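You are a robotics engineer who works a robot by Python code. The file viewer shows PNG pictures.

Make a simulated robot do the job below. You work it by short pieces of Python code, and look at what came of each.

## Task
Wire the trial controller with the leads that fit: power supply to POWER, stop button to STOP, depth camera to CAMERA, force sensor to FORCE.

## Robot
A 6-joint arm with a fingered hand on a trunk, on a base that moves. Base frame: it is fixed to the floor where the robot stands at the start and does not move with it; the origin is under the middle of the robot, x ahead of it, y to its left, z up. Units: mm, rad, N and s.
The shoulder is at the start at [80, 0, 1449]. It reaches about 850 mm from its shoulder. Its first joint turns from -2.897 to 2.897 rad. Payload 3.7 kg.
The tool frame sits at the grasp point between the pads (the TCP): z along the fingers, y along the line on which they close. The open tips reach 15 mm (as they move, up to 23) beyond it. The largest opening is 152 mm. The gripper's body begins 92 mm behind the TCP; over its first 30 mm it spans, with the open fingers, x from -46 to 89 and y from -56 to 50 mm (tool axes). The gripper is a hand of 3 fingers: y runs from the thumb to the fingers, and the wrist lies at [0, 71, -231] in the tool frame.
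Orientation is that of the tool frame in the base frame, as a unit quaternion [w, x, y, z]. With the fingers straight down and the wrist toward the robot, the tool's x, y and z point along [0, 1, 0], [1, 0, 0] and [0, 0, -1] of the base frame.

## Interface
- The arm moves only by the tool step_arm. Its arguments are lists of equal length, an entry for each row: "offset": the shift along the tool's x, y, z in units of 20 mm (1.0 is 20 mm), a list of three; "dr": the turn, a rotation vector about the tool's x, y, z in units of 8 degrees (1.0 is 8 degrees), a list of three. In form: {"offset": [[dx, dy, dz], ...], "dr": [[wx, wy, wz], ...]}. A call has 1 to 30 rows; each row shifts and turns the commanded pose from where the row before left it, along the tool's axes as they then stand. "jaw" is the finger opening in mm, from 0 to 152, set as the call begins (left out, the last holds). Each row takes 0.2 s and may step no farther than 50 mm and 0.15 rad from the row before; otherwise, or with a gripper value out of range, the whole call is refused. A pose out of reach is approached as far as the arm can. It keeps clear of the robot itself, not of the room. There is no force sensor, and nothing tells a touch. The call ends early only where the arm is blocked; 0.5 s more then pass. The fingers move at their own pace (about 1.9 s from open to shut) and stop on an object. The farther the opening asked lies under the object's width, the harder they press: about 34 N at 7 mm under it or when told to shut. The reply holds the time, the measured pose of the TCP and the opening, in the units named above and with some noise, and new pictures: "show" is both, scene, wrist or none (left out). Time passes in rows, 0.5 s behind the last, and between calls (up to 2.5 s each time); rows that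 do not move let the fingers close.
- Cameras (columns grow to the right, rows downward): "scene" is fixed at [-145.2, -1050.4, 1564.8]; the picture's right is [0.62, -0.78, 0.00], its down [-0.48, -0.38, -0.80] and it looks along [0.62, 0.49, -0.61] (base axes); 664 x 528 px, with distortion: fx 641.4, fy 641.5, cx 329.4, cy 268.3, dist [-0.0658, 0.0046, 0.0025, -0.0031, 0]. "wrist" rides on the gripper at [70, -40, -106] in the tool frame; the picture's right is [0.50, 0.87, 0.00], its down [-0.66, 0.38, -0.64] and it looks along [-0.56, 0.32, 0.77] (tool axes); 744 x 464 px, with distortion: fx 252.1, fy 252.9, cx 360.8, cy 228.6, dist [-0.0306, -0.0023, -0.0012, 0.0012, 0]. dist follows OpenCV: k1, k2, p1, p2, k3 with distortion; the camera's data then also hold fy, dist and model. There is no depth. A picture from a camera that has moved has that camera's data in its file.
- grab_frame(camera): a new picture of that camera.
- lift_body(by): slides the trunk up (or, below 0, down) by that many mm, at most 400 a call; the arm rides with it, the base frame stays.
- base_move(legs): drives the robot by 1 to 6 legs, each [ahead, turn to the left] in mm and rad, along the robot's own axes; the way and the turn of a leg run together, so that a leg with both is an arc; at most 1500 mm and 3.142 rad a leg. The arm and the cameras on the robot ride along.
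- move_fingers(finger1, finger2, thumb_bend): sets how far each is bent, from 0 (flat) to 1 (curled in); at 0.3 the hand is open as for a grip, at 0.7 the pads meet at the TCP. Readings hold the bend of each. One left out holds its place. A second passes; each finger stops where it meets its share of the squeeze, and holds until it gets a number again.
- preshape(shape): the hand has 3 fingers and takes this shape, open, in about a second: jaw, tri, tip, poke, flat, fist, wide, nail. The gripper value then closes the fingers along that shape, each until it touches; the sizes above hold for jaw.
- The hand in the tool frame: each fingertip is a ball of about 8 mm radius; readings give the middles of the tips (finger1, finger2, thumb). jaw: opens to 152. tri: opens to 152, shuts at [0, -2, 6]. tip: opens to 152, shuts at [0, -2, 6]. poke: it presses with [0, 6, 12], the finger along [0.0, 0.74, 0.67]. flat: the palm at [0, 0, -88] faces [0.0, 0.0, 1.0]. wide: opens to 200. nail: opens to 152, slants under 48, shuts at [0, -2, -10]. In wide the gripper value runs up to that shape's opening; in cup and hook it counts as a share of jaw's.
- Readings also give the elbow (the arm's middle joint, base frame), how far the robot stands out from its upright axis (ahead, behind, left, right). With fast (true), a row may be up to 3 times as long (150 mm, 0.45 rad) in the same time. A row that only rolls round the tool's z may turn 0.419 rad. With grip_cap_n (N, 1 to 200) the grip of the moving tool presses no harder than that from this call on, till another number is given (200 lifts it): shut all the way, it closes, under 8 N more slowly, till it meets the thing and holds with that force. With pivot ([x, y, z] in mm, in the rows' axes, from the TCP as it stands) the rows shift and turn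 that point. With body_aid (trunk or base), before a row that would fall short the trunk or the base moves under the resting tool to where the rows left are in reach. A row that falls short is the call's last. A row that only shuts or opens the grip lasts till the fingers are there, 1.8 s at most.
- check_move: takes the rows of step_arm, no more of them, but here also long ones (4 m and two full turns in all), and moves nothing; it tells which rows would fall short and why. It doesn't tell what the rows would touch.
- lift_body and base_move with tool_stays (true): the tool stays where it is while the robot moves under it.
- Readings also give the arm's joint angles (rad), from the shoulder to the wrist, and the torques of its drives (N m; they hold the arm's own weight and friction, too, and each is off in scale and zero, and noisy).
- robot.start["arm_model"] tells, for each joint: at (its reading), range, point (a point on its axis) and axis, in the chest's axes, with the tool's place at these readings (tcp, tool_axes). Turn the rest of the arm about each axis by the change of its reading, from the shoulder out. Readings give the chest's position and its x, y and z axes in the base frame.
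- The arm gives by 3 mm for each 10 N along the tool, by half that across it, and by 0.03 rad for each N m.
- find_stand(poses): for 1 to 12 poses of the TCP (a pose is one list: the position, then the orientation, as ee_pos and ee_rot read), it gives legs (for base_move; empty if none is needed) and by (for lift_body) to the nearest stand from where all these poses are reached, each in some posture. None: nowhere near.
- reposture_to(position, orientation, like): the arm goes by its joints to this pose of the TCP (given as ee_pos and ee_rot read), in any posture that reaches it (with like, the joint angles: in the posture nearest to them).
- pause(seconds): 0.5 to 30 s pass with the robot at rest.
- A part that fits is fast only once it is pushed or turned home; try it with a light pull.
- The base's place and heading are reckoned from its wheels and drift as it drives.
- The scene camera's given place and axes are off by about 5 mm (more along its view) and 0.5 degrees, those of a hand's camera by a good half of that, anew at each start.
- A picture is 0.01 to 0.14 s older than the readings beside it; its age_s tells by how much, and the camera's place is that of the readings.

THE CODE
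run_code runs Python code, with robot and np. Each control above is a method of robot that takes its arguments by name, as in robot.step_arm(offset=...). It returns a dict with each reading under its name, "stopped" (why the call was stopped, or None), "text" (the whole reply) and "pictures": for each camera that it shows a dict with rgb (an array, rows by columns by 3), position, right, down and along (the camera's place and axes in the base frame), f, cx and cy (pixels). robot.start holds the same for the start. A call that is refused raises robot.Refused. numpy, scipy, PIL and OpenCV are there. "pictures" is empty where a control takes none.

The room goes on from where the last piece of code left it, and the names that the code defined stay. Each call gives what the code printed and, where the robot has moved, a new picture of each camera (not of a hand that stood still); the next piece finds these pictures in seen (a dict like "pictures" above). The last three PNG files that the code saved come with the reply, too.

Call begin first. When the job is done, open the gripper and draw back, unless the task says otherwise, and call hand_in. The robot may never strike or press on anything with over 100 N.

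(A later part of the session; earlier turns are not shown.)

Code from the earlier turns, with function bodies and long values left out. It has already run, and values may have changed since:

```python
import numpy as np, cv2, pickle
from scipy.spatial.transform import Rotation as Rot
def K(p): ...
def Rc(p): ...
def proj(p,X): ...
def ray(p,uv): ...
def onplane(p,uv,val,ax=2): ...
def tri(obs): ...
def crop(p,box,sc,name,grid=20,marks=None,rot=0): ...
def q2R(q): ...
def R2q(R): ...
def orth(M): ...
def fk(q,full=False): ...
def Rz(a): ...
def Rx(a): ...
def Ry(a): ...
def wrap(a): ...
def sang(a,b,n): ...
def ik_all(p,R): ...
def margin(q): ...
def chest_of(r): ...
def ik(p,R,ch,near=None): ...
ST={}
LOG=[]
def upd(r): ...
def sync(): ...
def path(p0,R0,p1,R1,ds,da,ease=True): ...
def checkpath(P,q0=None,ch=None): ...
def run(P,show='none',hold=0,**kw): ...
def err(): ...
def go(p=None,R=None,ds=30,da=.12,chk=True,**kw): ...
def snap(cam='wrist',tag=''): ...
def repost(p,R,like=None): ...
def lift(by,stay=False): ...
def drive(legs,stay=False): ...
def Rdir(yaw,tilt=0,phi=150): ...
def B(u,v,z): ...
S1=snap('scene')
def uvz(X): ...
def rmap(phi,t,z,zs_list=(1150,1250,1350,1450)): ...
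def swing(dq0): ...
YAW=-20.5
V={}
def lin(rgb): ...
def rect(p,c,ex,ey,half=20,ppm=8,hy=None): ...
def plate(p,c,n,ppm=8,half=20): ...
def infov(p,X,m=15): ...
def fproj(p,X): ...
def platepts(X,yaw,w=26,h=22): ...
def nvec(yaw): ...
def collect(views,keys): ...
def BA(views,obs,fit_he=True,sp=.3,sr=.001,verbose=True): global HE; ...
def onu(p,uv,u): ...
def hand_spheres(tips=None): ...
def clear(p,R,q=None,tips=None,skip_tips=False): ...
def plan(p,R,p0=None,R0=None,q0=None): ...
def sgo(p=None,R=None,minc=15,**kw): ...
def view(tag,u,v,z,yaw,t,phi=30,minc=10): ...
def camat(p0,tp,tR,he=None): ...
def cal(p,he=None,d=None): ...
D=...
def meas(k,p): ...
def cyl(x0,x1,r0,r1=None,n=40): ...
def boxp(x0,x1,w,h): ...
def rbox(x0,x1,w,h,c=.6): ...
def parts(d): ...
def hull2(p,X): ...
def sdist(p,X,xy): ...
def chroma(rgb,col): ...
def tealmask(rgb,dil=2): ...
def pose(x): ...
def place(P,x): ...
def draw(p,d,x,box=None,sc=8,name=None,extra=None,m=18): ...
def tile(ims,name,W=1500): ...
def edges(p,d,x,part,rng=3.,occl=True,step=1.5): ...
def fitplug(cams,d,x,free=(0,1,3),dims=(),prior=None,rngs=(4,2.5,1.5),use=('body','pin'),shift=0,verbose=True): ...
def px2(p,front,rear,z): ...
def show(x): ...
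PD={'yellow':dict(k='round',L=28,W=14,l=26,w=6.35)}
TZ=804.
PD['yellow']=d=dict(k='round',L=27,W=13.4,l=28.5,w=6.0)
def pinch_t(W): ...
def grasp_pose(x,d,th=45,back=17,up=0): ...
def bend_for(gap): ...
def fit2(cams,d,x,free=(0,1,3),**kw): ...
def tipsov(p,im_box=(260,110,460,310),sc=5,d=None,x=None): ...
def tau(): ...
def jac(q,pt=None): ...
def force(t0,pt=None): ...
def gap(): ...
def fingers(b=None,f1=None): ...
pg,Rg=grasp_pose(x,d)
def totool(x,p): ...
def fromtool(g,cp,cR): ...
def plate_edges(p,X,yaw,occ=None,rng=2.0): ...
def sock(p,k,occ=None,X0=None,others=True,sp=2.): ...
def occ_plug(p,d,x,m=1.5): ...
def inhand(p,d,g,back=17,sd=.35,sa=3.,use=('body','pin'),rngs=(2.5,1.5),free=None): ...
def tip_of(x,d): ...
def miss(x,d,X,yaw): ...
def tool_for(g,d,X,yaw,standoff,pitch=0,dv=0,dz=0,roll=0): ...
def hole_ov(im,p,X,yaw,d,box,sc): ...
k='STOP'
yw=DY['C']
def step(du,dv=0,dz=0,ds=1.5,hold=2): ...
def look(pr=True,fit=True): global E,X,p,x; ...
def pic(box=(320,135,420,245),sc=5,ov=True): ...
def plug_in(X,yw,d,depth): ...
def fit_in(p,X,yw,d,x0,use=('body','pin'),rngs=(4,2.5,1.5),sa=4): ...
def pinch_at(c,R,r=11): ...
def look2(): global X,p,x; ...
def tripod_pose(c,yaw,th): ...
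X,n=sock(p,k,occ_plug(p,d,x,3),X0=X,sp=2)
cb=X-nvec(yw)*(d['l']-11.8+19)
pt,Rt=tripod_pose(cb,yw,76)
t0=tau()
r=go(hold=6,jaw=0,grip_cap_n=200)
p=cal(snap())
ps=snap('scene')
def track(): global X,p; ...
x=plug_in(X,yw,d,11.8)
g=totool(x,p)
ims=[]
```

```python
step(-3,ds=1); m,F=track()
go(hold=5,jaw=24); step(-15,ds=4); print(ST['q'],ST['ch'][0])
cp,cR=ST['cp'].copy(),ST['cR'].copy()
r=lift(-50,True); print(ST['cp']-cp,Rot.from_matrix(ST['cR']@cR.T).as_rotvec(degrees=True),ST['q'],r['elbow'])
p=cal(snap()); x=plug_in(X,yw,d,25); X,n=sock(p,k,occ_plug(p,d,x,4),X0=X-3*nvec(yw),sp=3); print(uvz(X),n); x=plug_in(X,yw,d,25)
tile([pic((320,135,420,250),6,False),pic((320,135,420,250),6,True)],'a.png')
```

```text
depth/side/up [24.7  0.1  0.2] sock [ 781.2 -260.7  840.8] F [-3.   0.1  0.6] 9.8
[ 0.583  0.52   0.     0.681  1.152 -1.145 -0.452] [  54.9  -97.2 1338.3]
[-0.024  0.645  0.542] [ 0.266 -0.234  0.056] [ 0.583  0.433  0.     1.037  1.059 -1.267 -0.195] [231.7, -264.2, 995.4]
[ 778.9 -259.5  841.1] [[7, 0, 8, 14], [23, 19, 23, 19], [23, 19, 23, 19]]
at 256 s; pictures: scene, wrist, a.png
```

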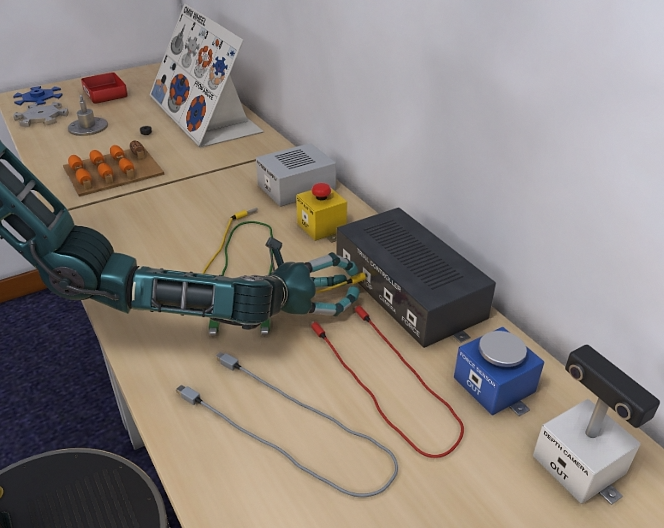

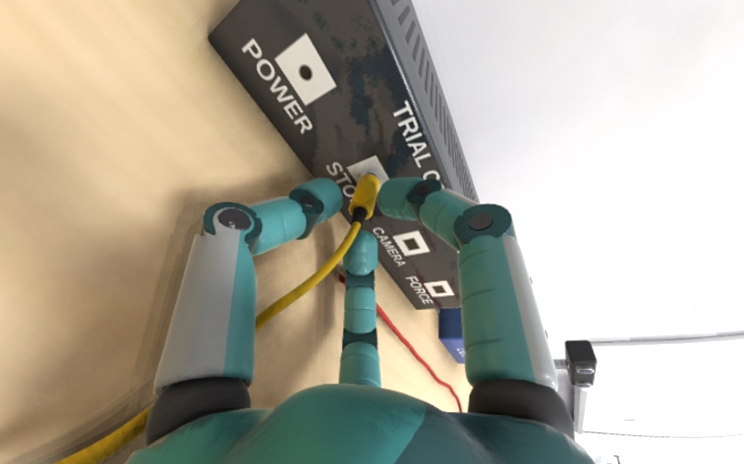

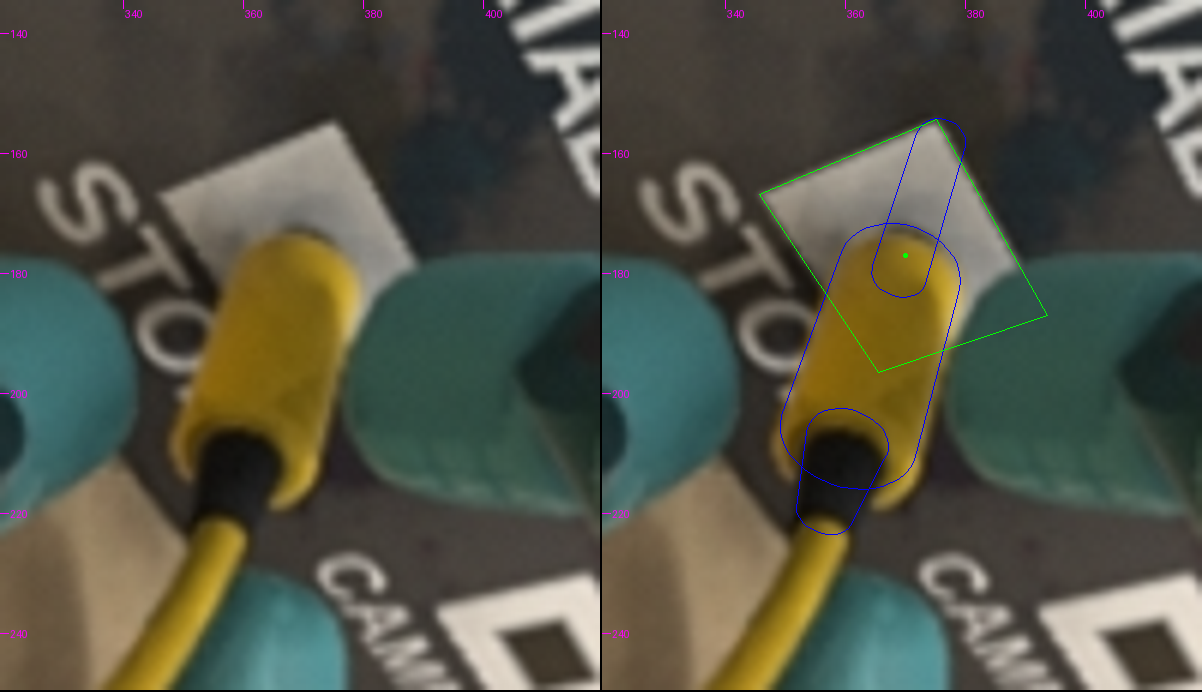

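```python
def tripod_grip(depth,back=20,th=76):
    global p,X,x,g,t0
    for i in range(2):
        cb=X-nvec(yw)*(d['l']-depth+back); pt,Rt=tripod_pose(cb,yw,th); go(pt,Rt,ds=3,hold=2)
        p=cal(snap()); x=plug_in(X,yw,d,depth); X,n=sock(p,k,occ_plug(p,d,x,4),X0=X,sp=2); x=plug_in(X,yw,d,depth)
    g=totool(x,p); t0=tau(); r=go(hold=6,jaw=0,grip_cap_n=200); print(r['fingertips'],r['finger_gap'],force(t0),ST['q'])
tripod_grip(22.5); ims=[]
for i in range(8):
    step(2.5,ds=1); m,F=track(); ims.append(pic((325,150,405,250),4,False))
    if F[0]<-24: break
tile(ims,'a.png',1700)
```

```text
[[10.0, 6.0, 3.6], [-12.5, 7.3, 5.6], [-0.5, -10.3, 5.3]] 10.3 [2.3 0.8 0.4] [ 0.567  0.466  0.     0.983  1.058 -1.241 -0.208]
depth/side/up [24.   0.2  0. ] sock [ 780.6 -260.   841.1] F [-1.7  1.3 -0.4] 10.4
depth/side/up [24.2  0.1  0.1] sock [ 782.9 -260.   841. ] F [-5.8  2.   0.2] 10.7
depth/side/up [25.9  0.3  0. ] sock [ 783.7 -260.2  841.1] F [-7.6  1.5  0.3] 10.6
depth/side/up [27.8  0.3 -0. ] sock [ 784.3 -260.2  841.1] F [-8.8  1.1  0.9] 10.6
depth/side/up [30.5  0.5  0. ] sock [ 784.1 -260.4  841.1] F [-8.7  0.5  0.2] 11.5
depth/side/up [30.6  0.4 -0. ] sock [ 786.4 -260.4  841.1] F [-13.    1.4   1.5] 11.6
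depth/side/up [31.   0.5  0.1] sock [ 788.6 -260.5  841. ] F [-16.1   1.8   0.7] 11.7
depth/side/up [31.3  0.4 -0. ] sock [ 790.8 -260.5  841.1] F [-20.7   2.7   2.2] 11.7
at 275 s; pictures: scene, wrist, a.png
```

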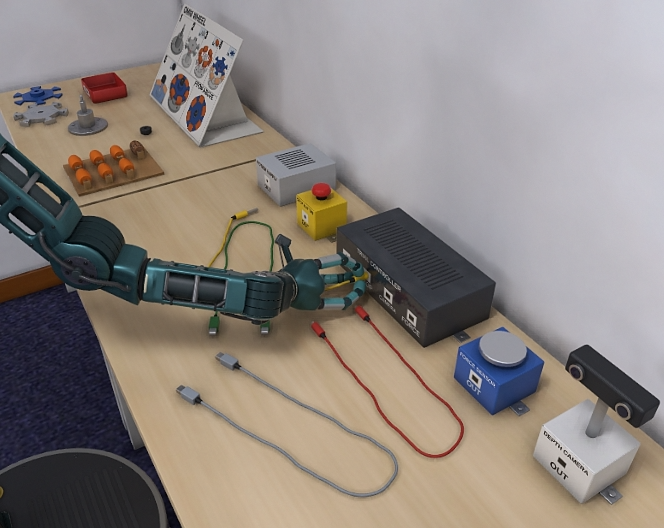

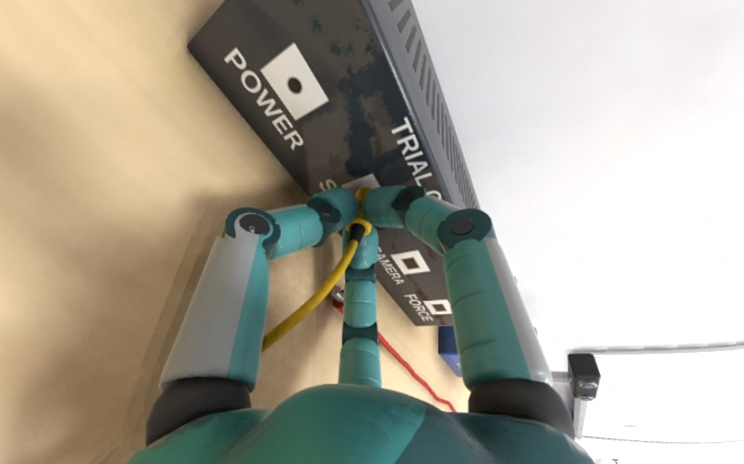

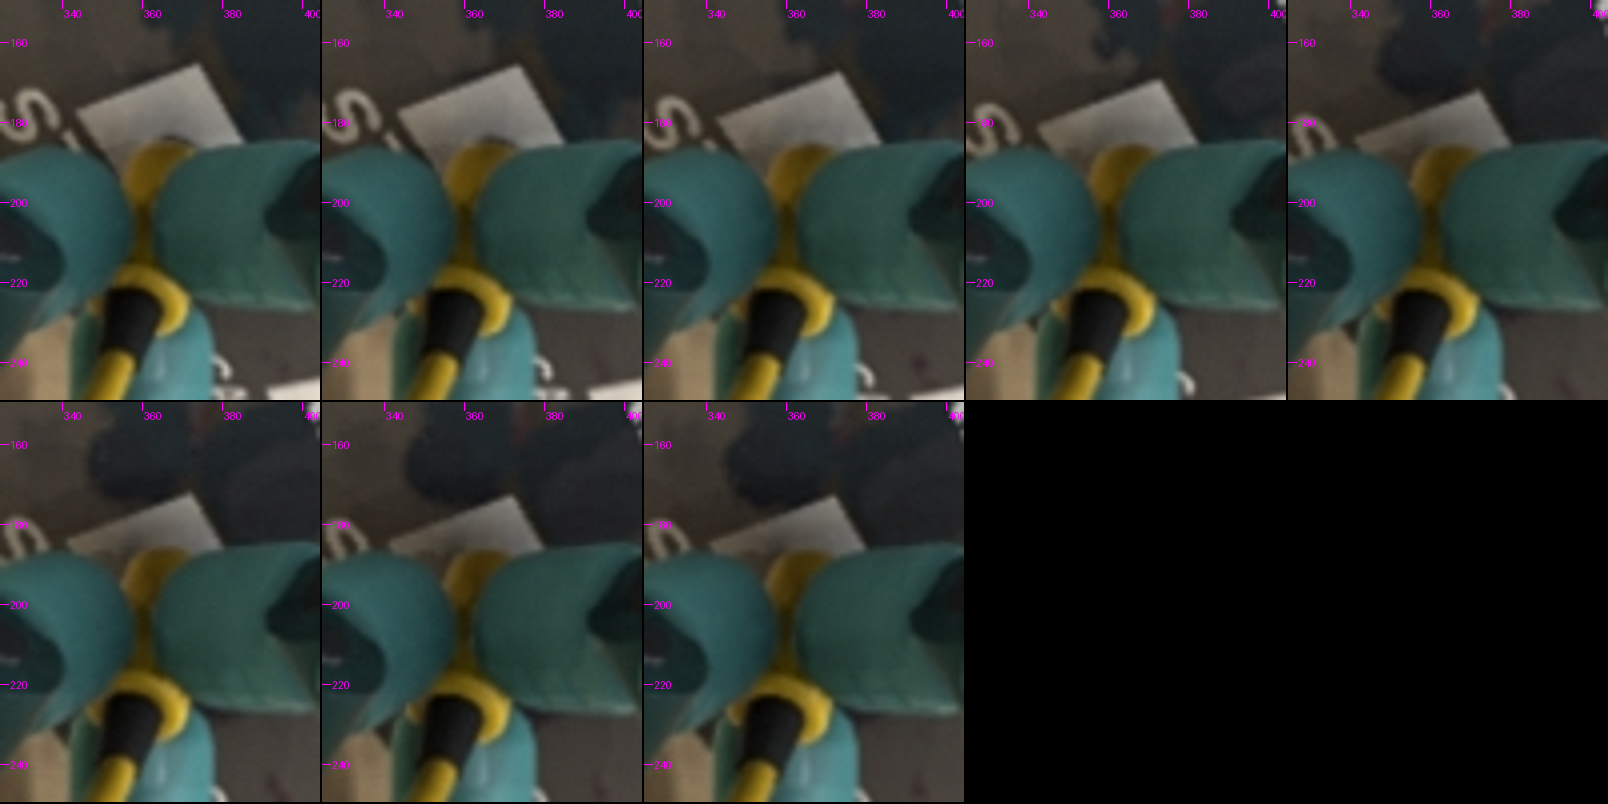

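```python
step(-9,ds=1.5); m,F=track()
step(-2,ds=1); m,F=track()
step(-2,ds=1); m,F=track()
step(9,ds=1.5); m,F=track()
step(-6,ds=1.5); m,F=track()
go(hold=5,jaw=26); step(-22,0,3,ds=4)
fingers(f1=0.)
c=X-nvec(yw)*55+[0,0,12]; Rp=Rdir(np.degrees(yw),45,30); sgo(pinch_at(c,Rp),Rp,ds=5,da=.08,minc=8,hold=2)
p=cal(snap()); x=plug_in(X,yw,d,28); X,n=sock(p,k,occ_plug(p,d,x,3),X0=X,sp=3); x=plug_in(X,yw,d,28); print(uvz(X),n)
x=fit_in(p,X,yw,d,x,use=('body',))
tile([pic((330,115,440,235),6,False),pic((330,115,440,235),6)],'a.png')
```

```text
depth/side/up [28.2  0.5 -1.8] sock [ 784.9 -260.5  842.9] F [-6.3  0.2  0. ] 11.5
depth/side/up [30.5  0.5 -0. ] sock [ 780.6 -260.4  841.1] F [-3.8 -0.5  0.2] 11.5
depth/side/up [30.1  0.5  0. ] sock [ 779.  -260.4  841.1] F [ 1.5  0.4 -0.8] 11.2
depth/side/up [36.3  0.2 -2.9] sock [ 781.7 -260.1  844. ] F [-13.3   1.7  -0.6] 11.2
depth/side/up [30.6  0.5  0.2] sock [ 781.5 -260.4  840.9] F [-5.6  0.9 -1.3] 11.2
[ 779.4 -260.   842. ] [[11, 12, 6, 19], [23, 19, 23, 19], [23, 19, 23, 19]]
depth 28.5 of 28.5 yaw 0.1 pitch -1.2 roll 0.0 [63]
at 291 s; pictures: scene, wrist, a.png
```

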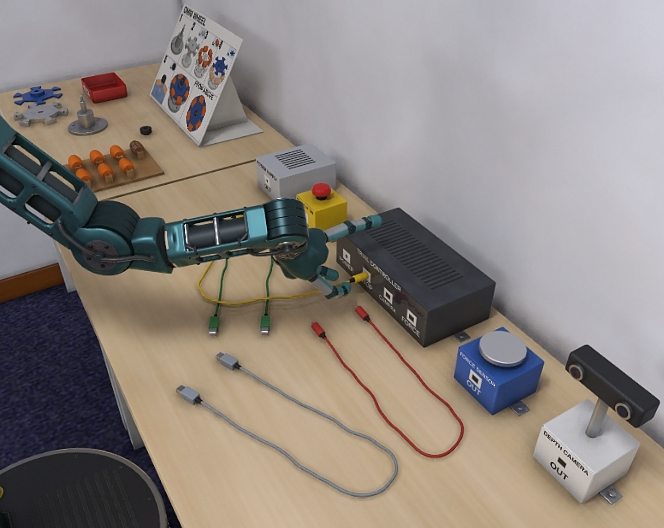

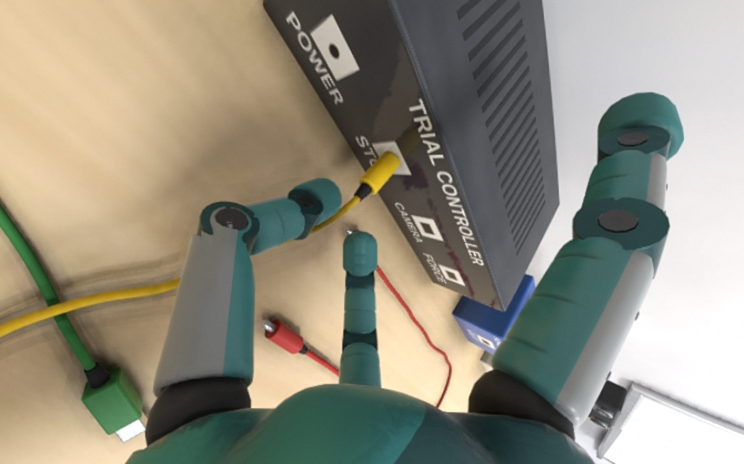

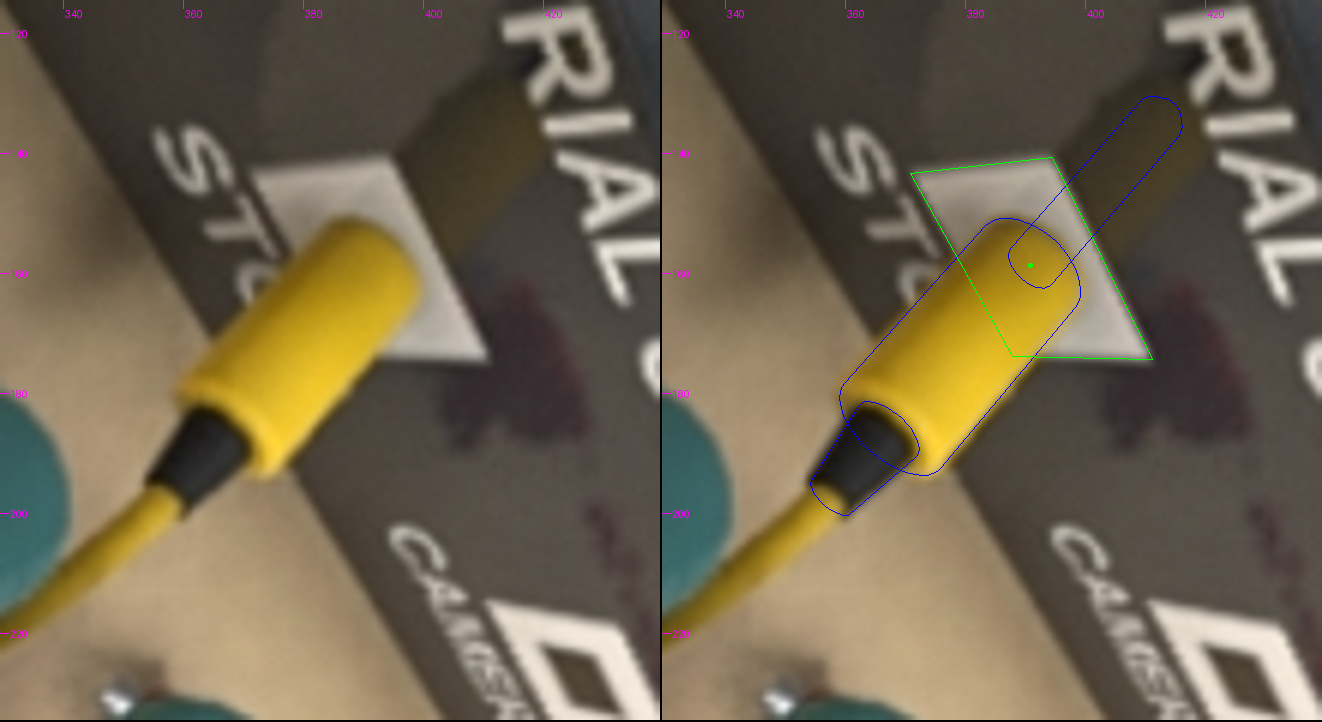

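```python
sgo(ST['cp']+B(-20,0,45),ds=10,minc=8)
fingers(.5,.3)
S3=snap('scene')
for c in [('g1',560,-290,875,-25,45),('g2',500,-380,875,-35,40)]:
    try: view(*c)
    except RuntimeError as e: print(c,e)
tile([crop(V[t],(130,0,630,400),1.5,None) for t in ('g1','g2') if t in V],'a.png',1600)
```

```text
g1 (array([-0.4 ,  0.14, -1.3 ]), array([-0.27, -0.1 ,  0.14])) [ 0.7   0.14  0.    1.98  0.7  -1.84  0.82]
g2 (array([-1.37, -0.01,  1.1 ]), array([-0.4 ,  0.21, -0.11])) [ 0.94  0.22  0.    1.92  0.71 -1.96  0.84]
at 298 s; pictures: scene, wrist, a.png
```

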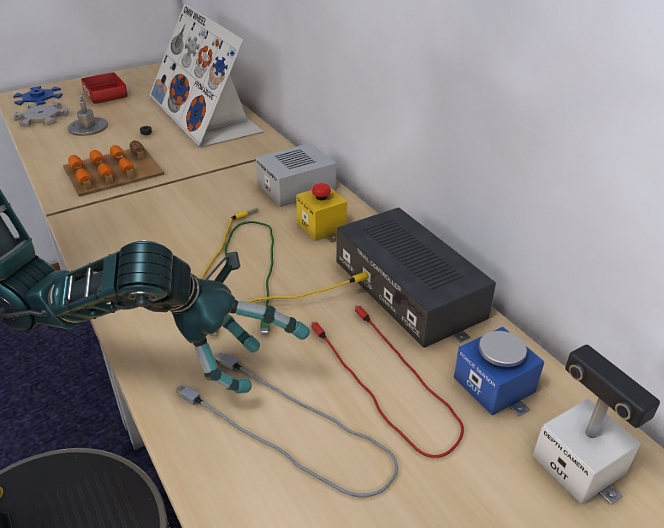

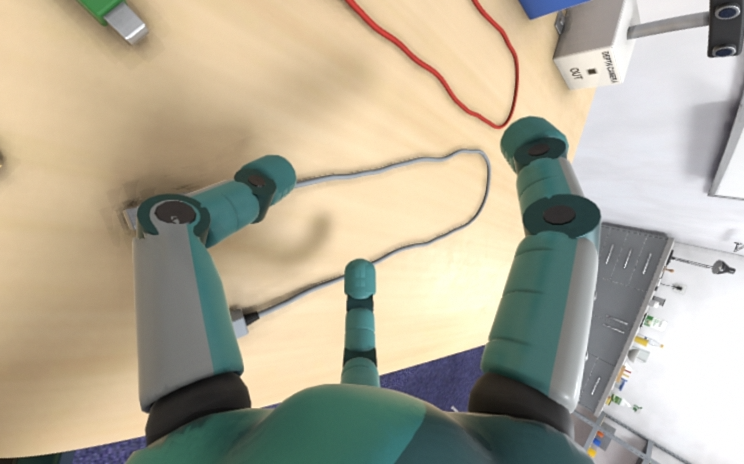

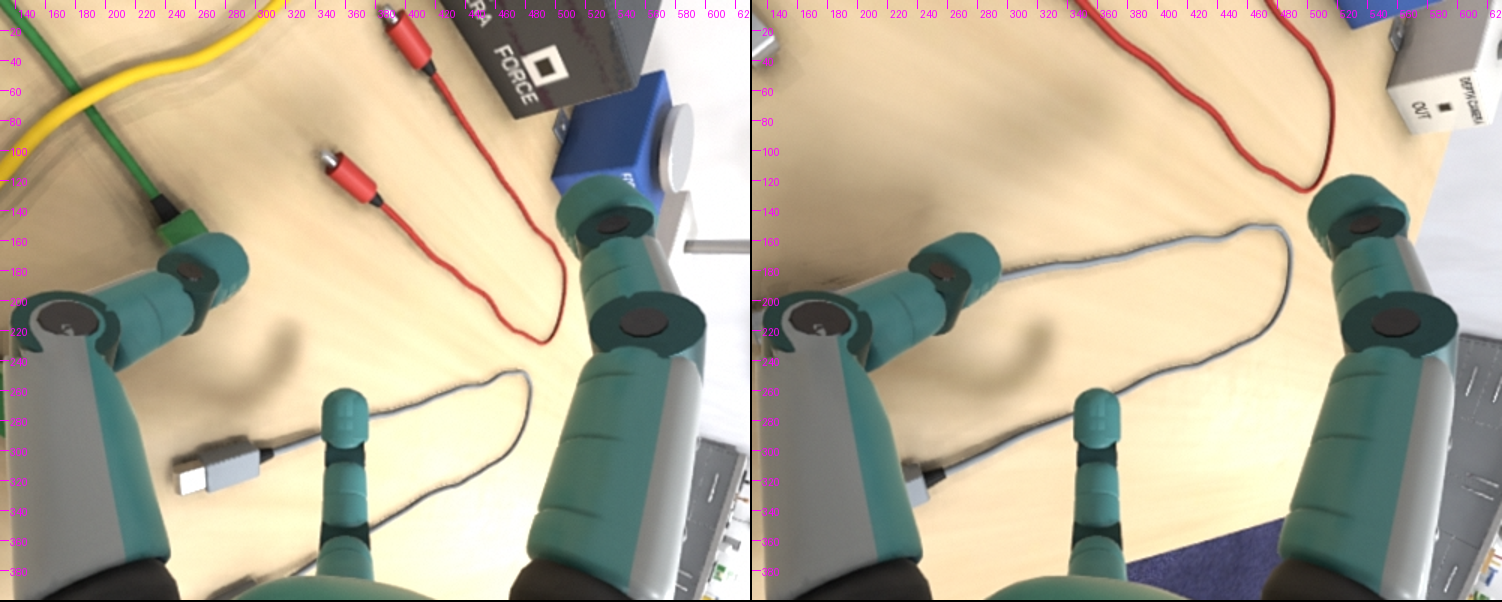

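```python
for c in [('g3',445,-300,860,-45,40),('g4',500,-255,860,-40,40),('g5',440,-205,860,-50,40)]:
    try: view(*c)
    except RuntimeError as e: print(c,e)
tile([crop(V[t],(180,0,540,300),2.,None) for t in ('g3','g4','g5') if t in V],'a.png',1600)
```

```text
g3 (array([-1.05,  0.67,  1.3 ]), array([-0.25,  0.13,  0.21])) [ 0.86 -0.1   0.    2.26  0.64 -1.84  1.02]
g4 (array([0.34, 0.07, 1.5 ]), array([-0.09,  0.13, -0.02])) [ 0.61 -0.06  0.    2.21  0.58 -1.76  1.14]
g5 (array([-0.85,  0.42,  1.3 ]), array([0.03, 0.09, 0.02])) [ 0.45 -0.31  0.    2.44  0.42 -1.61  1.37]
at 304 s; pictures: scene, wrist, a.png
```

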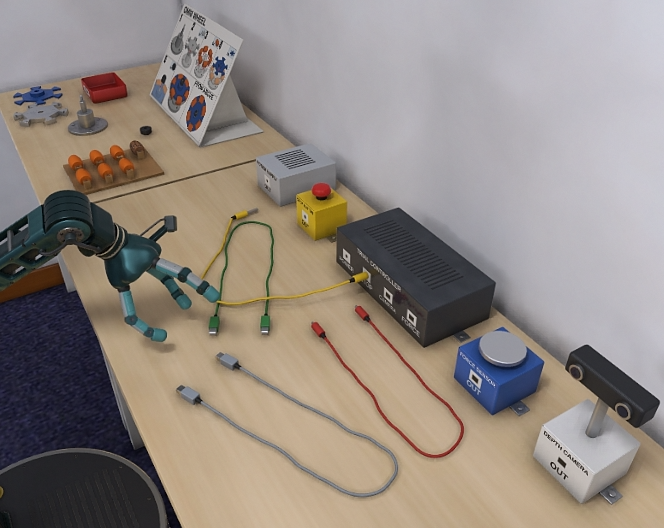

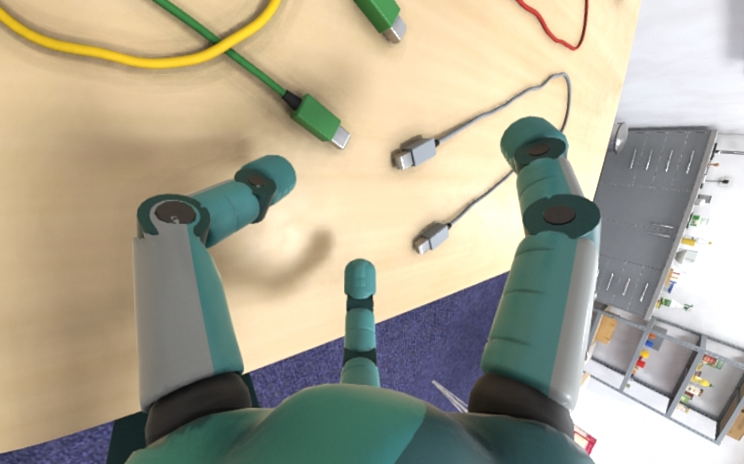

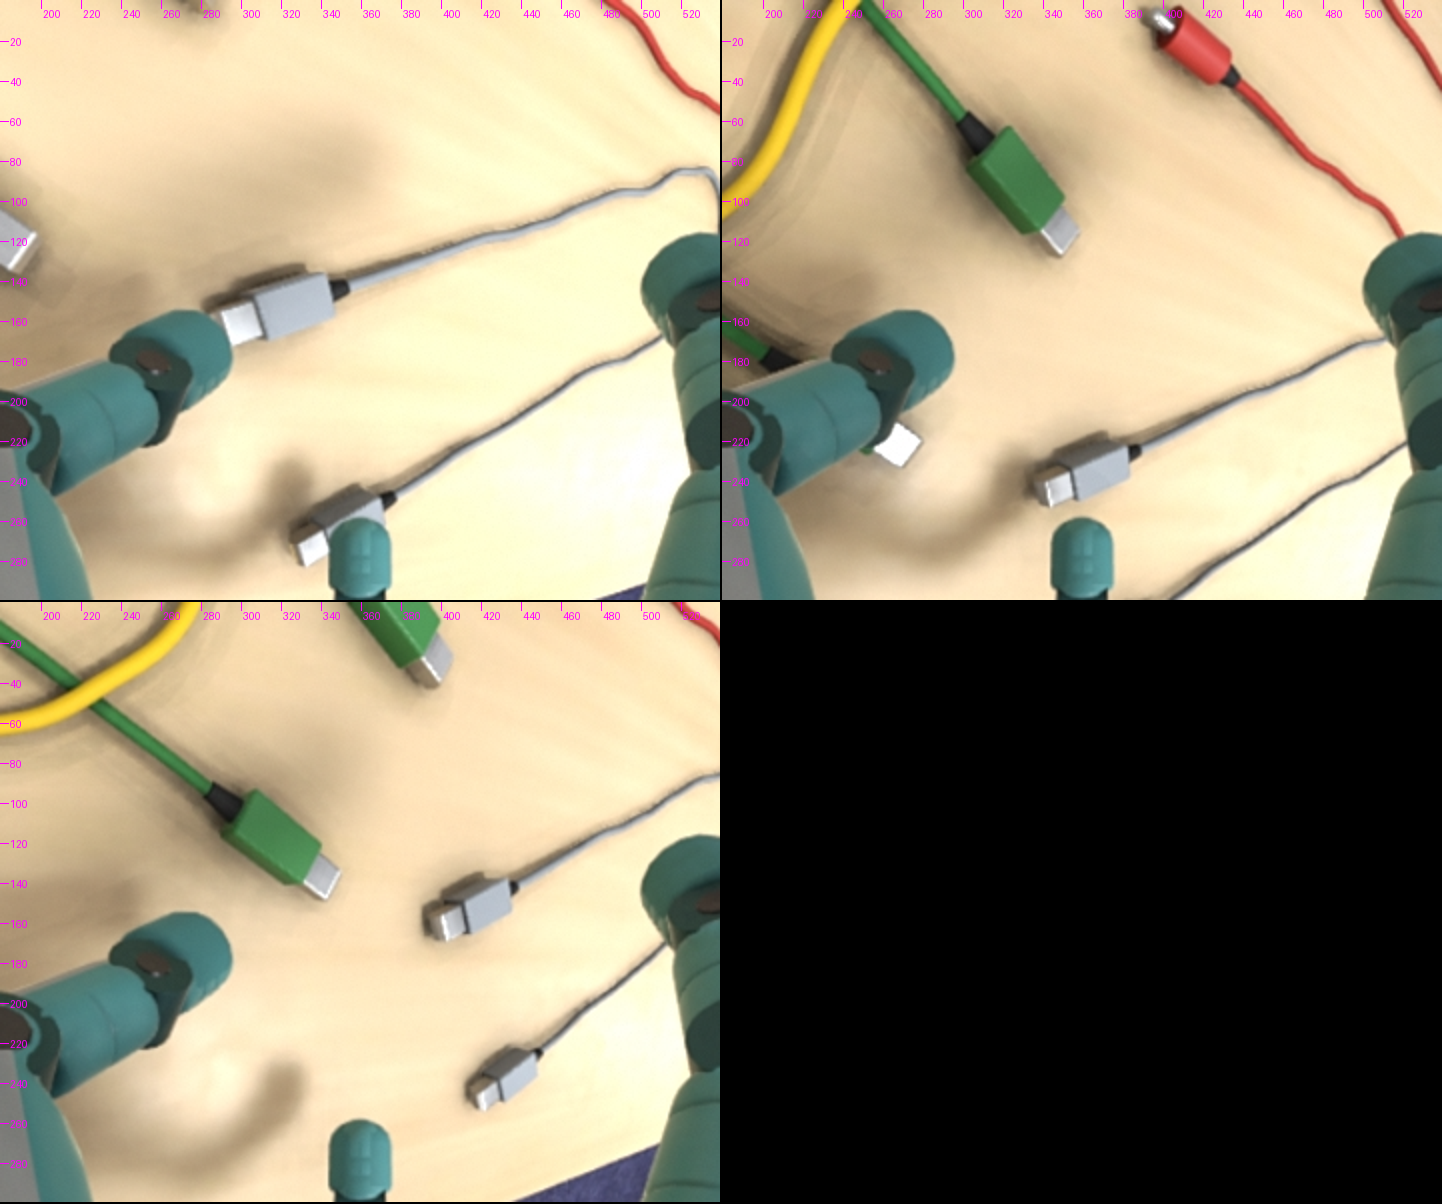

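```python
C={t:cal(V[t],None,D.get(t)) for t in V}
LW['pin']=.08
def lsx(x,d): return show(x)+' '+str({k:round(float(v),2) for k,v in d.items() if k!='k'})
ims=[]
db=dict(k='box',L=27,W=16,H=12,l=12,w=11.7,h=8)
prz=lambda x,dd:(x[2]-dd['H']/2-TZ)/.5
for nm,vs,x0 in (('green2',('g4','g5','c3','g2'),px2(C['g4'],(341,108),(313,72),810)),('green1',('g5','k4','k5'),px2(C['g5'],(334,131),(298,104),810)),('grey',('g1','g3','g4','g5'),px2(C['g3'],(308,156),(344,146),810))):
    cams=[C[t] for t in vs]; x0[2]=810
    xx,_,cams,_=fitplug(cams,db,x0,free=(0,1,3),rngs=(7,5,3),use=('body',),shift=1.,verbose=False)
    xx,dd,cams,E=fitplug(cams,db,xx,free=(0,1,2,3),dims=('L','W','H','l','w','h'),rngs=(3,2.5,2,1.5),shift=.6,prior=prz); print(nm,lsx(xx,dd))
    ims+=[draw(c,dd,xx,sc=5,m=6) for c in cams]
    PD[nm]=dd; PD[nm+'_x']=xx
tile(ims,'a.png',1700)
def plen(uv): 
    P=onplane(S1,np.array(uv)/2,806); return np.linalg.norm(np.diff(P,axis=0),axis=1).sum()
print('green',plen([(428,630),(438,590),(443,550),(452,525),(452,490),(465,458),(490,445),(520,446),(541,455),(546,490),(543,535),(535,570),(532,628)]))
print('grey',plen([(400,803),(450,835),(500,870),(560,895),(600,932),(650,963),(700,988),(735,991),(775,975),(794,940),(785,905),(750,882),(690,858),(640,825),(580,798),(520,760),(478,737)]))
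print('red',plen([(648,672),(690,735),(745,790),(765,830),(800,870),(840,902),(875,912),(910,897),(926,860),(905,820),(860,780),(820,730),(780,685),(740,638)]))
```

```text
fit n [[75, 28], [35, 29], [77, 34], [27, 54]] med res 0.12 px
green2 [ 565.9 -260.6  810.2] yaw -119.0 pitch 0.0 roll 0.0 {'L': 27.47, 'W': 15.79, 'H': 12.34, 'l': 11.48, 'w': 10.25, 'h': 8.89}
  fit n [[70, 31], [63, 29], [15, 11]] med res 0.08 px
green1 [ 491.9 -212.8  811. ] yaw -119.6 pitch 0.0 roll 0.0 {'L': 27.03, 'W': 15.14, 'H': 13.95, 'l': 11.56, 'w': 11.35, 'h': 8.31}
  fit n [[61, 32], [57, 23], [54, 24], [42, 31]] med res 0.31 px
grey [ 481.8 -271.9  810.3] yaw 113.3 pitch 0.0 roll 0.0 {'L': 25.74, 'W': 15.93, 'H': 12.54, 'l': 12.08, 'w': 10.69, 'h': 11.07}
green 652.2315377226499
grey 684.3679982610126
red 647.6163755306743
at 304 s; pictures: a.png
```

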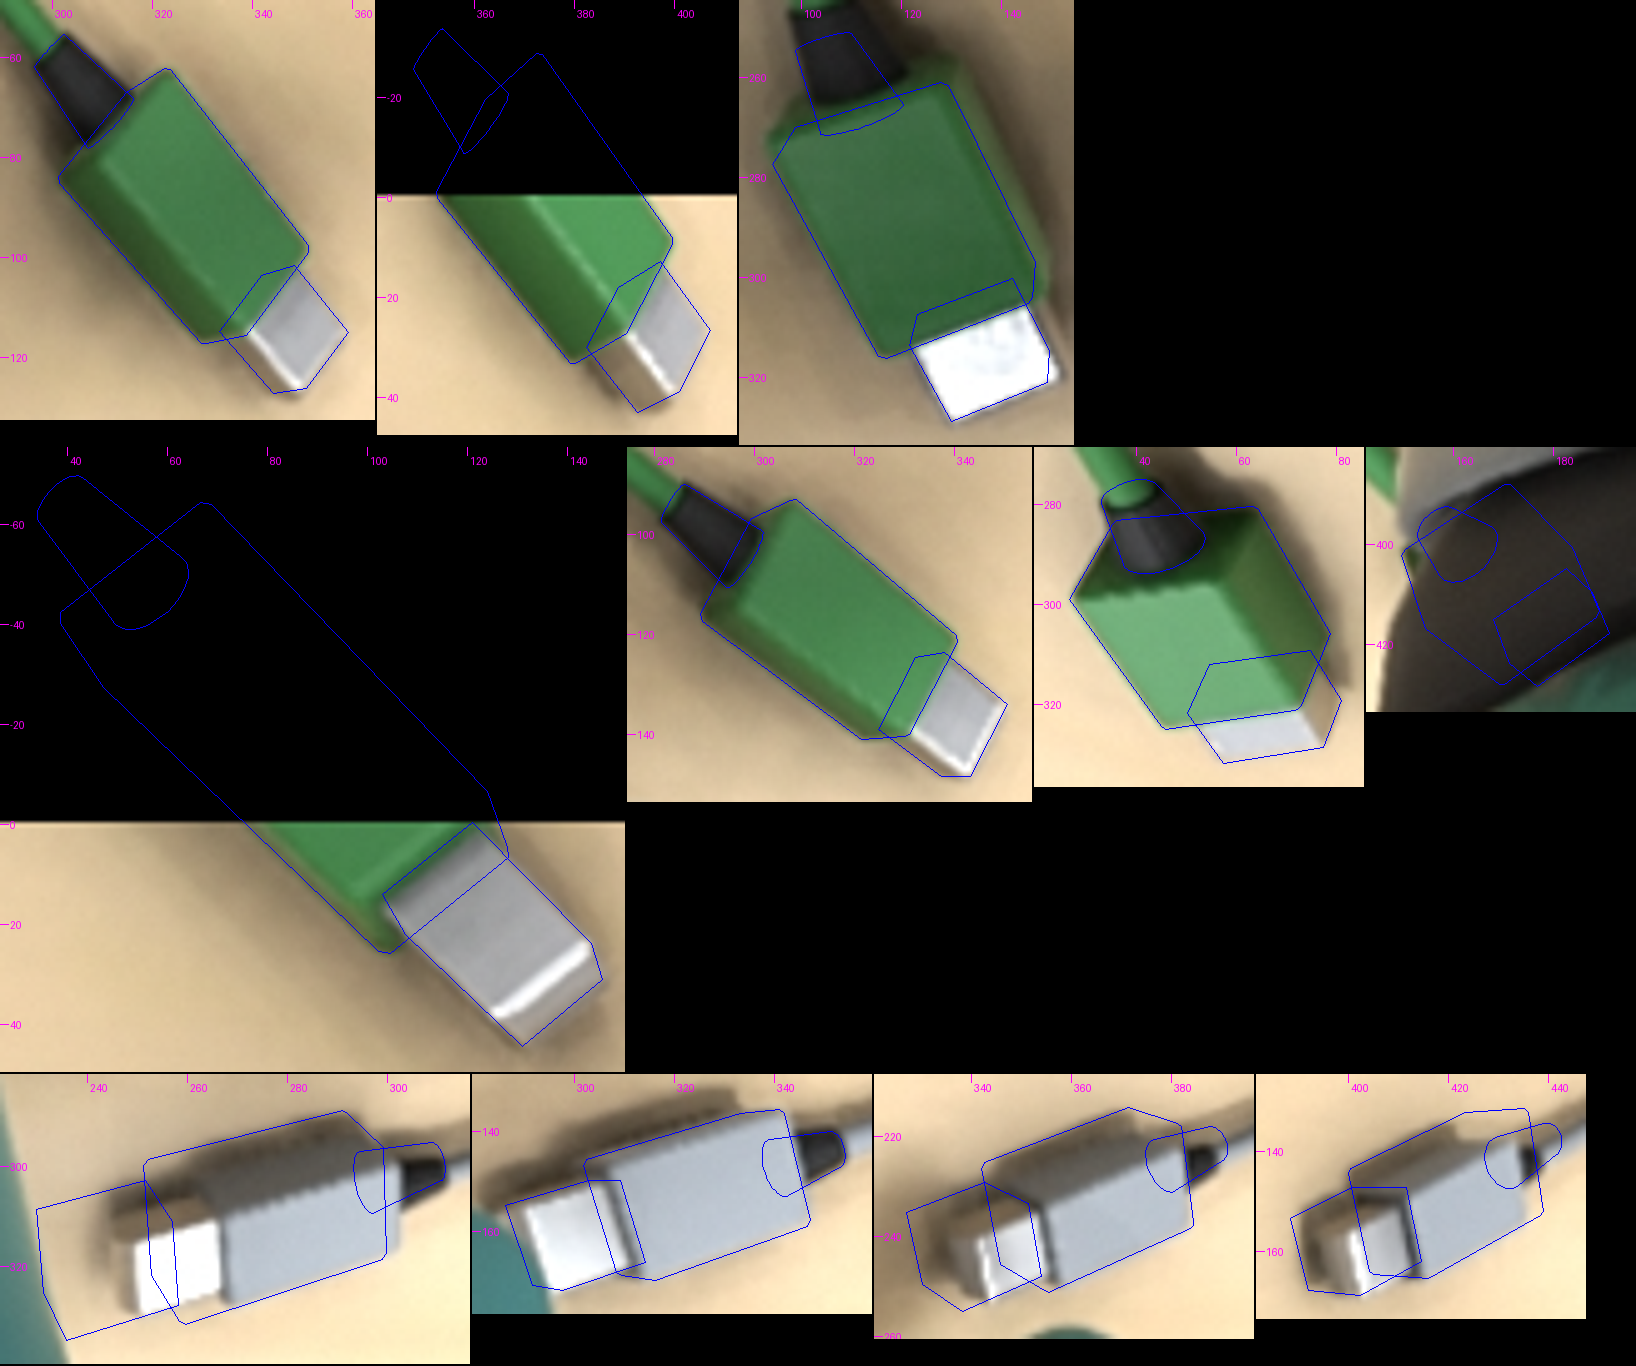

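```python
ps=snap('scene'); crop(ps,(200,185,290,250),8,'b.png')
print(uvz(onplane(ps,[(258,210),(247,212.5),(235,216)],810.7)), uvz(onplane(S1,[(252,211),(240,213.5),(228,216)],810.7)))
sgo(B(560,-50,900),Rdir(YAW-10,45,30))
fingers(bend_for(22),0.)
view('y2',655,90,850,0,45)
```

```text
[[719.   70.1 810.7]
 [693.9  73.6 810.7]
 [665.5  74.4 810.7]] [[705.9  73.4 810.7]
 [679.1  77.9 810.7]
 [652.5  82.5 810.7]]
y2 (array([-0.62, -0.9 , -0.7 ]), array([-0.17, -0.15, -0.1 ])) [-0.3   0.23  0.    1.74  0.46 -1.45  1.17]
at 309 s; pictures: scene, wrist, b.png
```

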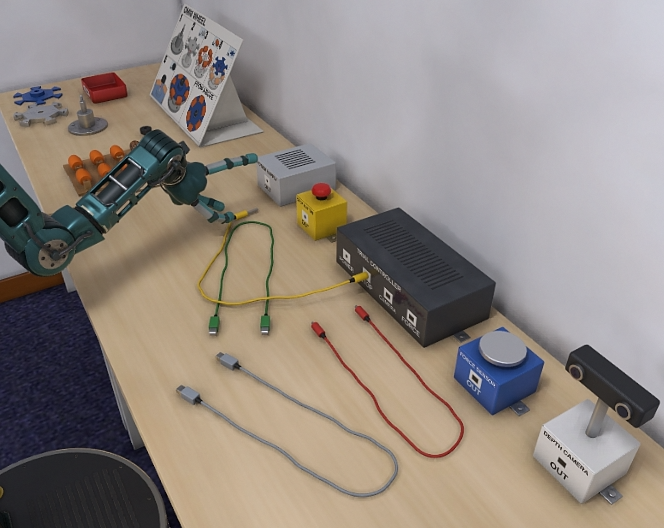

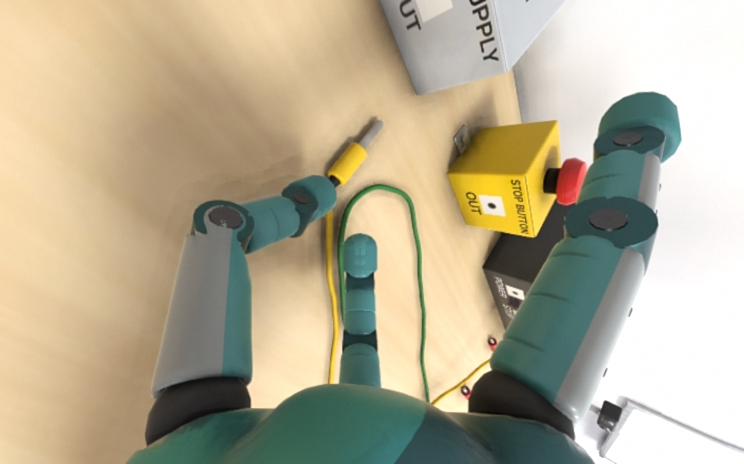

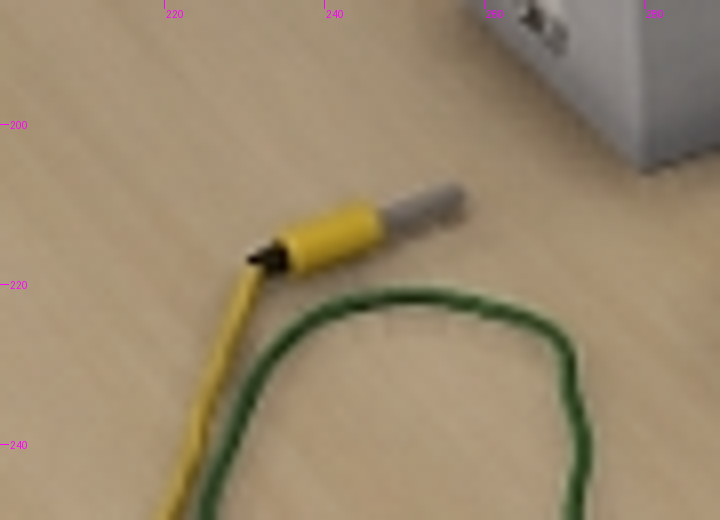

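```python
d=PD['yellow']; p=cal(V['y2'])
def locate(p,d,front,rear,free=(0,1,3)):
    z=TZ+(d['W'] if d['k']=='round' else d['H'])/2
    x=px2(p,front,rear,z); x,_,_,E=fit2([p],d,x,free=free); print(show(x)); return x
def pre_pick(th=45,back=17,dz=-1.5):
    global x,p,pg,Rg,t0
    pg,Rg=grasp_pose(x,d,th,back)
    sgo(pg+[0,0,25],Rg,ds=10,minc=4); go(pg+[0,0,8],Rg,ds=5,hold=2); p=cal(snap())
    x,_,_,_=fitplug([p],d,x,free=(0,1,3),rngs=(4,2.5,1.5)); print(show(x)); pg,Rg=grasp_pose(x,d,th,back)
    go(pg+[0,0,7],Rg,hold=1); fingers(bend_for(d['W']+1.6)); t0=tau()
    go(pg+[0,0,2],Rg,ds=2,hold=1); F1=force(t0); go(pg+[0,0,dz],Rg,ds=1.5,hold=2); print(F1,force(t0),gap()); p=cal(snap())
    x,_,_,_=fitplug([p],d,x,free=(0,1,3),rngs=(3,1.5)); print(show(x))
    return tipsov(p,(290,130,420,270),6,d=d,x=x)
def pick(cap=20,b=.72,h=40):
    global x,p,g
    go(hold=1,grip_cap_n=cap); fingers(b); upd(robot.pause(seconds=.6)); p=cal(snap())
    x,_,_,_=fitplug([p],d,x,free=(0,1,3),rngs=(3,2,1.5)); print(show(x),gap(),ST['r']['fingertips']); g=totool(x,p); x1=x
    go(ST['cp']+[0,0,10],ds=3); go(ST['cp']+[0,0,h-10],ds=6,hold=3); p=cal(snap()); xg=fromtool(g,p['cp'],p['cR'])
    x,E=inhand(p,d,g,sd=.6,sa=5,rngs=(4,2.5,1.5)); print(show(xg),'->',show(x),gap()); g=totool(x,p)
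    return tipsov(p,(290,130,420,270),6,d=d,x=x)
x=locate(p,d,(359,149),(338,175))
pre_pick().save('a.png')
```

```text
fit n [[61, 45]] med res 0.06 px
[703.5 102.3 810.7] yaw 5.3 pitch 0.0 roll 0.0
  fit n [[58, 50]] med res 0.11 px
[704.3 102.5 810.7] yaw 5.4 pitch 0.0 roll 0.0
[-0.5 -0.3  0.8] [1.  0.9 0.7] 14.3
  fit n [[43, 53]] med res 0.12 px
[703.8 103.5 810.7] yaw 5.2 pitch 0.0 roll 0.0
at 317 s; pictures: scene, wrist, a.png
```

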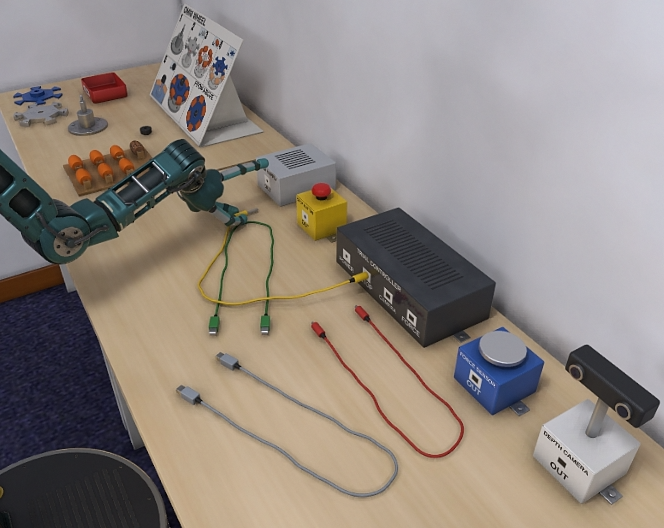

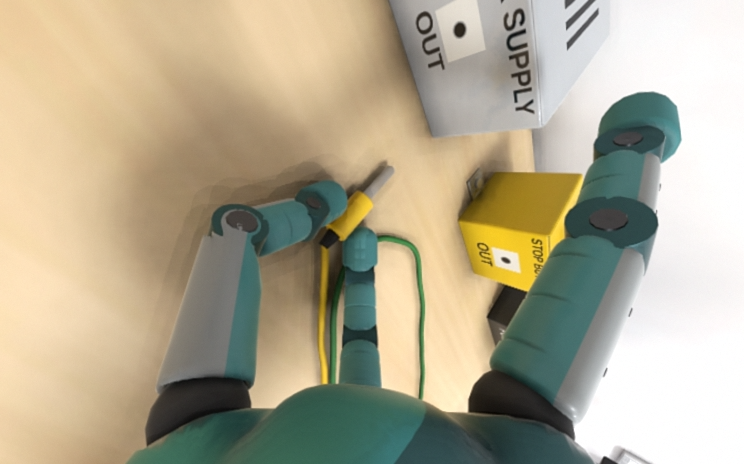

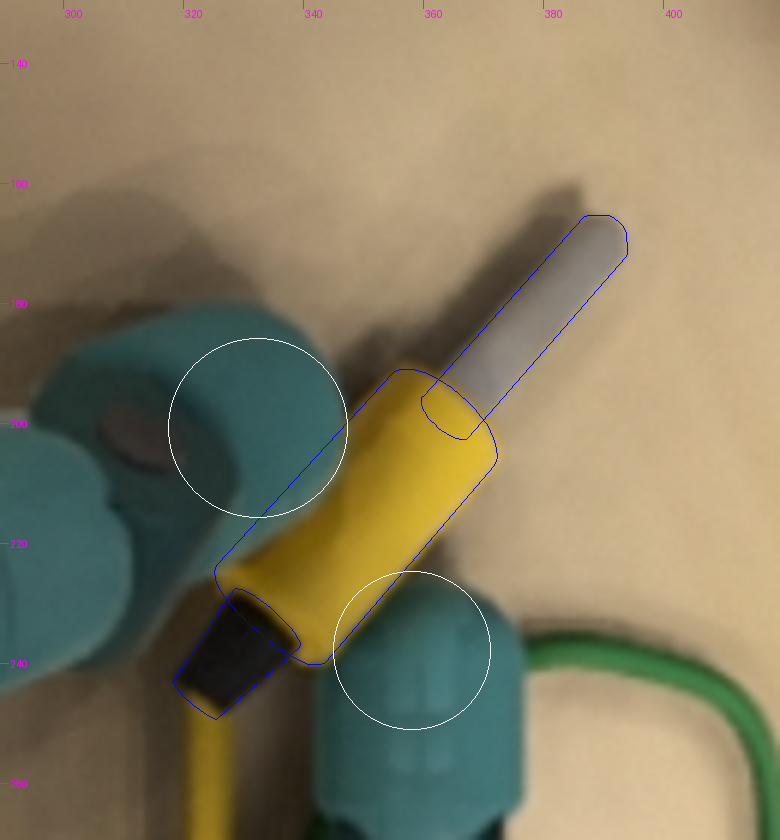

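```python
def touch_down(maxn=5,thr=3.):
    for i in range(maxn):
        go(ST['cp']-[0,0,.8],hold=1); F=force(t0); print('  z',round((ST['cp']-pg)[2],1),F,gap())
        if F[2]>thr: break
touch_down()
pick().save('a.png')
```

```text
z -2.3 [-0.9 -0.1  4.9] 15.5
  fit n [[38, 52]] med res 0.08 px
[704.9 104.1 810.7] yaw 4.6 pitch 0.0 roll 0.0 8.4 [[99.8, 57.0, -11.9], [-13.4, 7.9, 8.5], [-0.4, -12.8, 8.2]]
[704.9 104.1 850.7] yaw 4.6 pitch -0.0 roll 0.0 -> [704.9 105.5 850.8] yaw 8.8 pitch 0.2 roll 0.0 -2.3
at 323 s; pictures: scene, wrist, a.png
```

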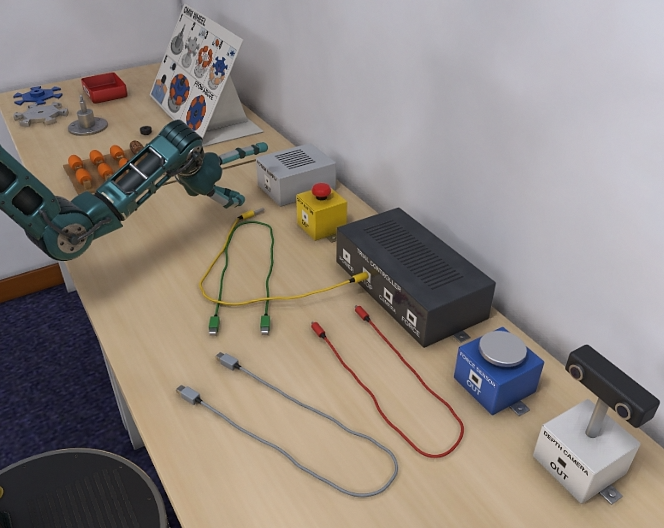

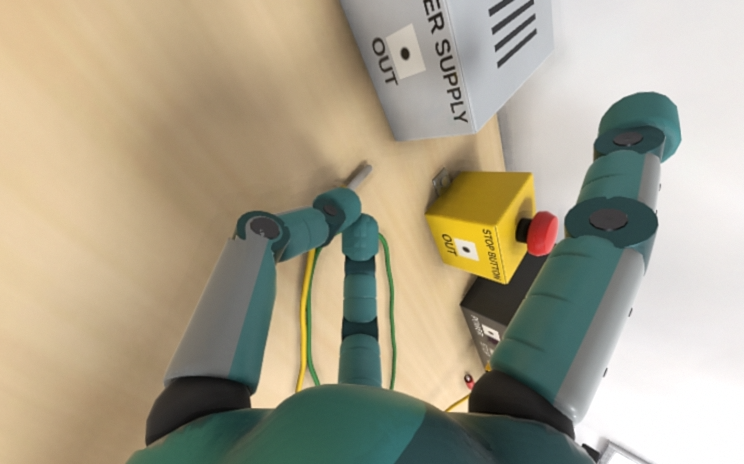

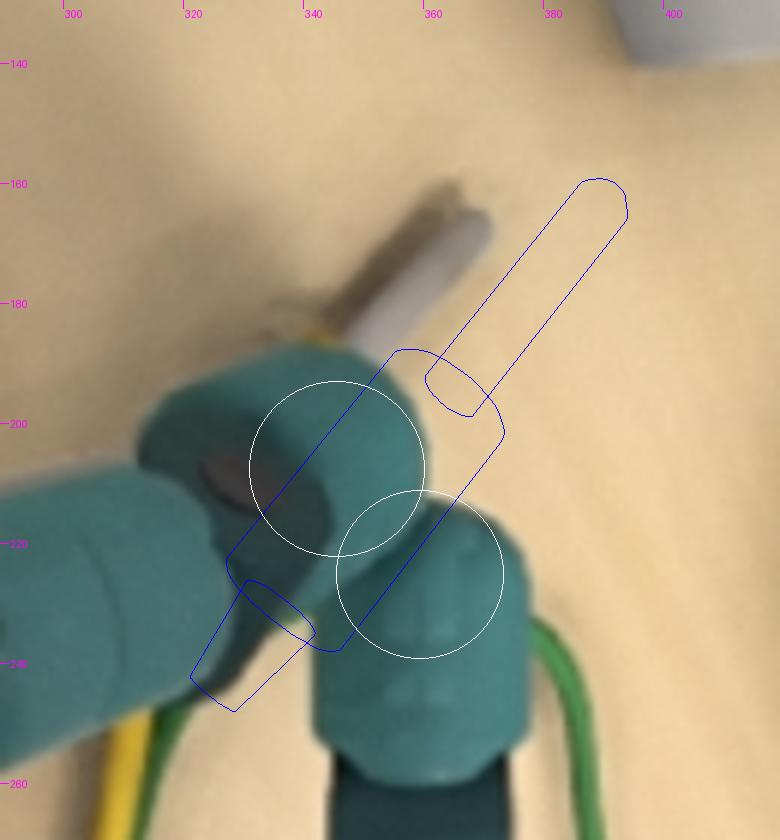

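```python
ims=[]
idx=[i for i,q in enumerate(LOG) if q['rgb'].shape[1]==744 and np.linalg.norm(q['tips'][1]-q['tips'][2])<26 and q['cp'][2]<830]
print(idx,len(LOG))
for i in idx[:2]+idx[-1:]:
    q=cal(LOG[i]); print(i,q['tips'][1:],uvz(q['cp']+q['tips'][1:]@q['cR'].T)); ims.append(crop(q,(300,150,400,270),5.5,None))
tile(ims,'a.png',1700)
fingers(bend_for(22)); view('y3',668,100,850,0,45)
```

```text
[47, 112] 114
47 [[-11.4   6.9   8.5]
 [ -0.8 -15.4   8.1]] [[677.1  96.3 810.3]
 [676.9 121.  809.2]]
112 [[-13.4   7.9   8.5]
 [ -0.4 -12.8   8.2]] [[690.7  87.7 808.6]
 [689.  112.1 809.5]]
112 [[-13.4   7.9   8.5]
 [ -0.4 -12.8   8.2]] [[690.7  87.7 808.6]
 [689.  112.1 809.5]]
y3 (array([-1.46, -1.83, -1.1 ]), array([-0.2 ,  0.02, -0.02])) [-0.32  0.28  0.    1.68  0.45 -1.43  1.17]
at 325 s; pictures: scene, wrist, a.png
```

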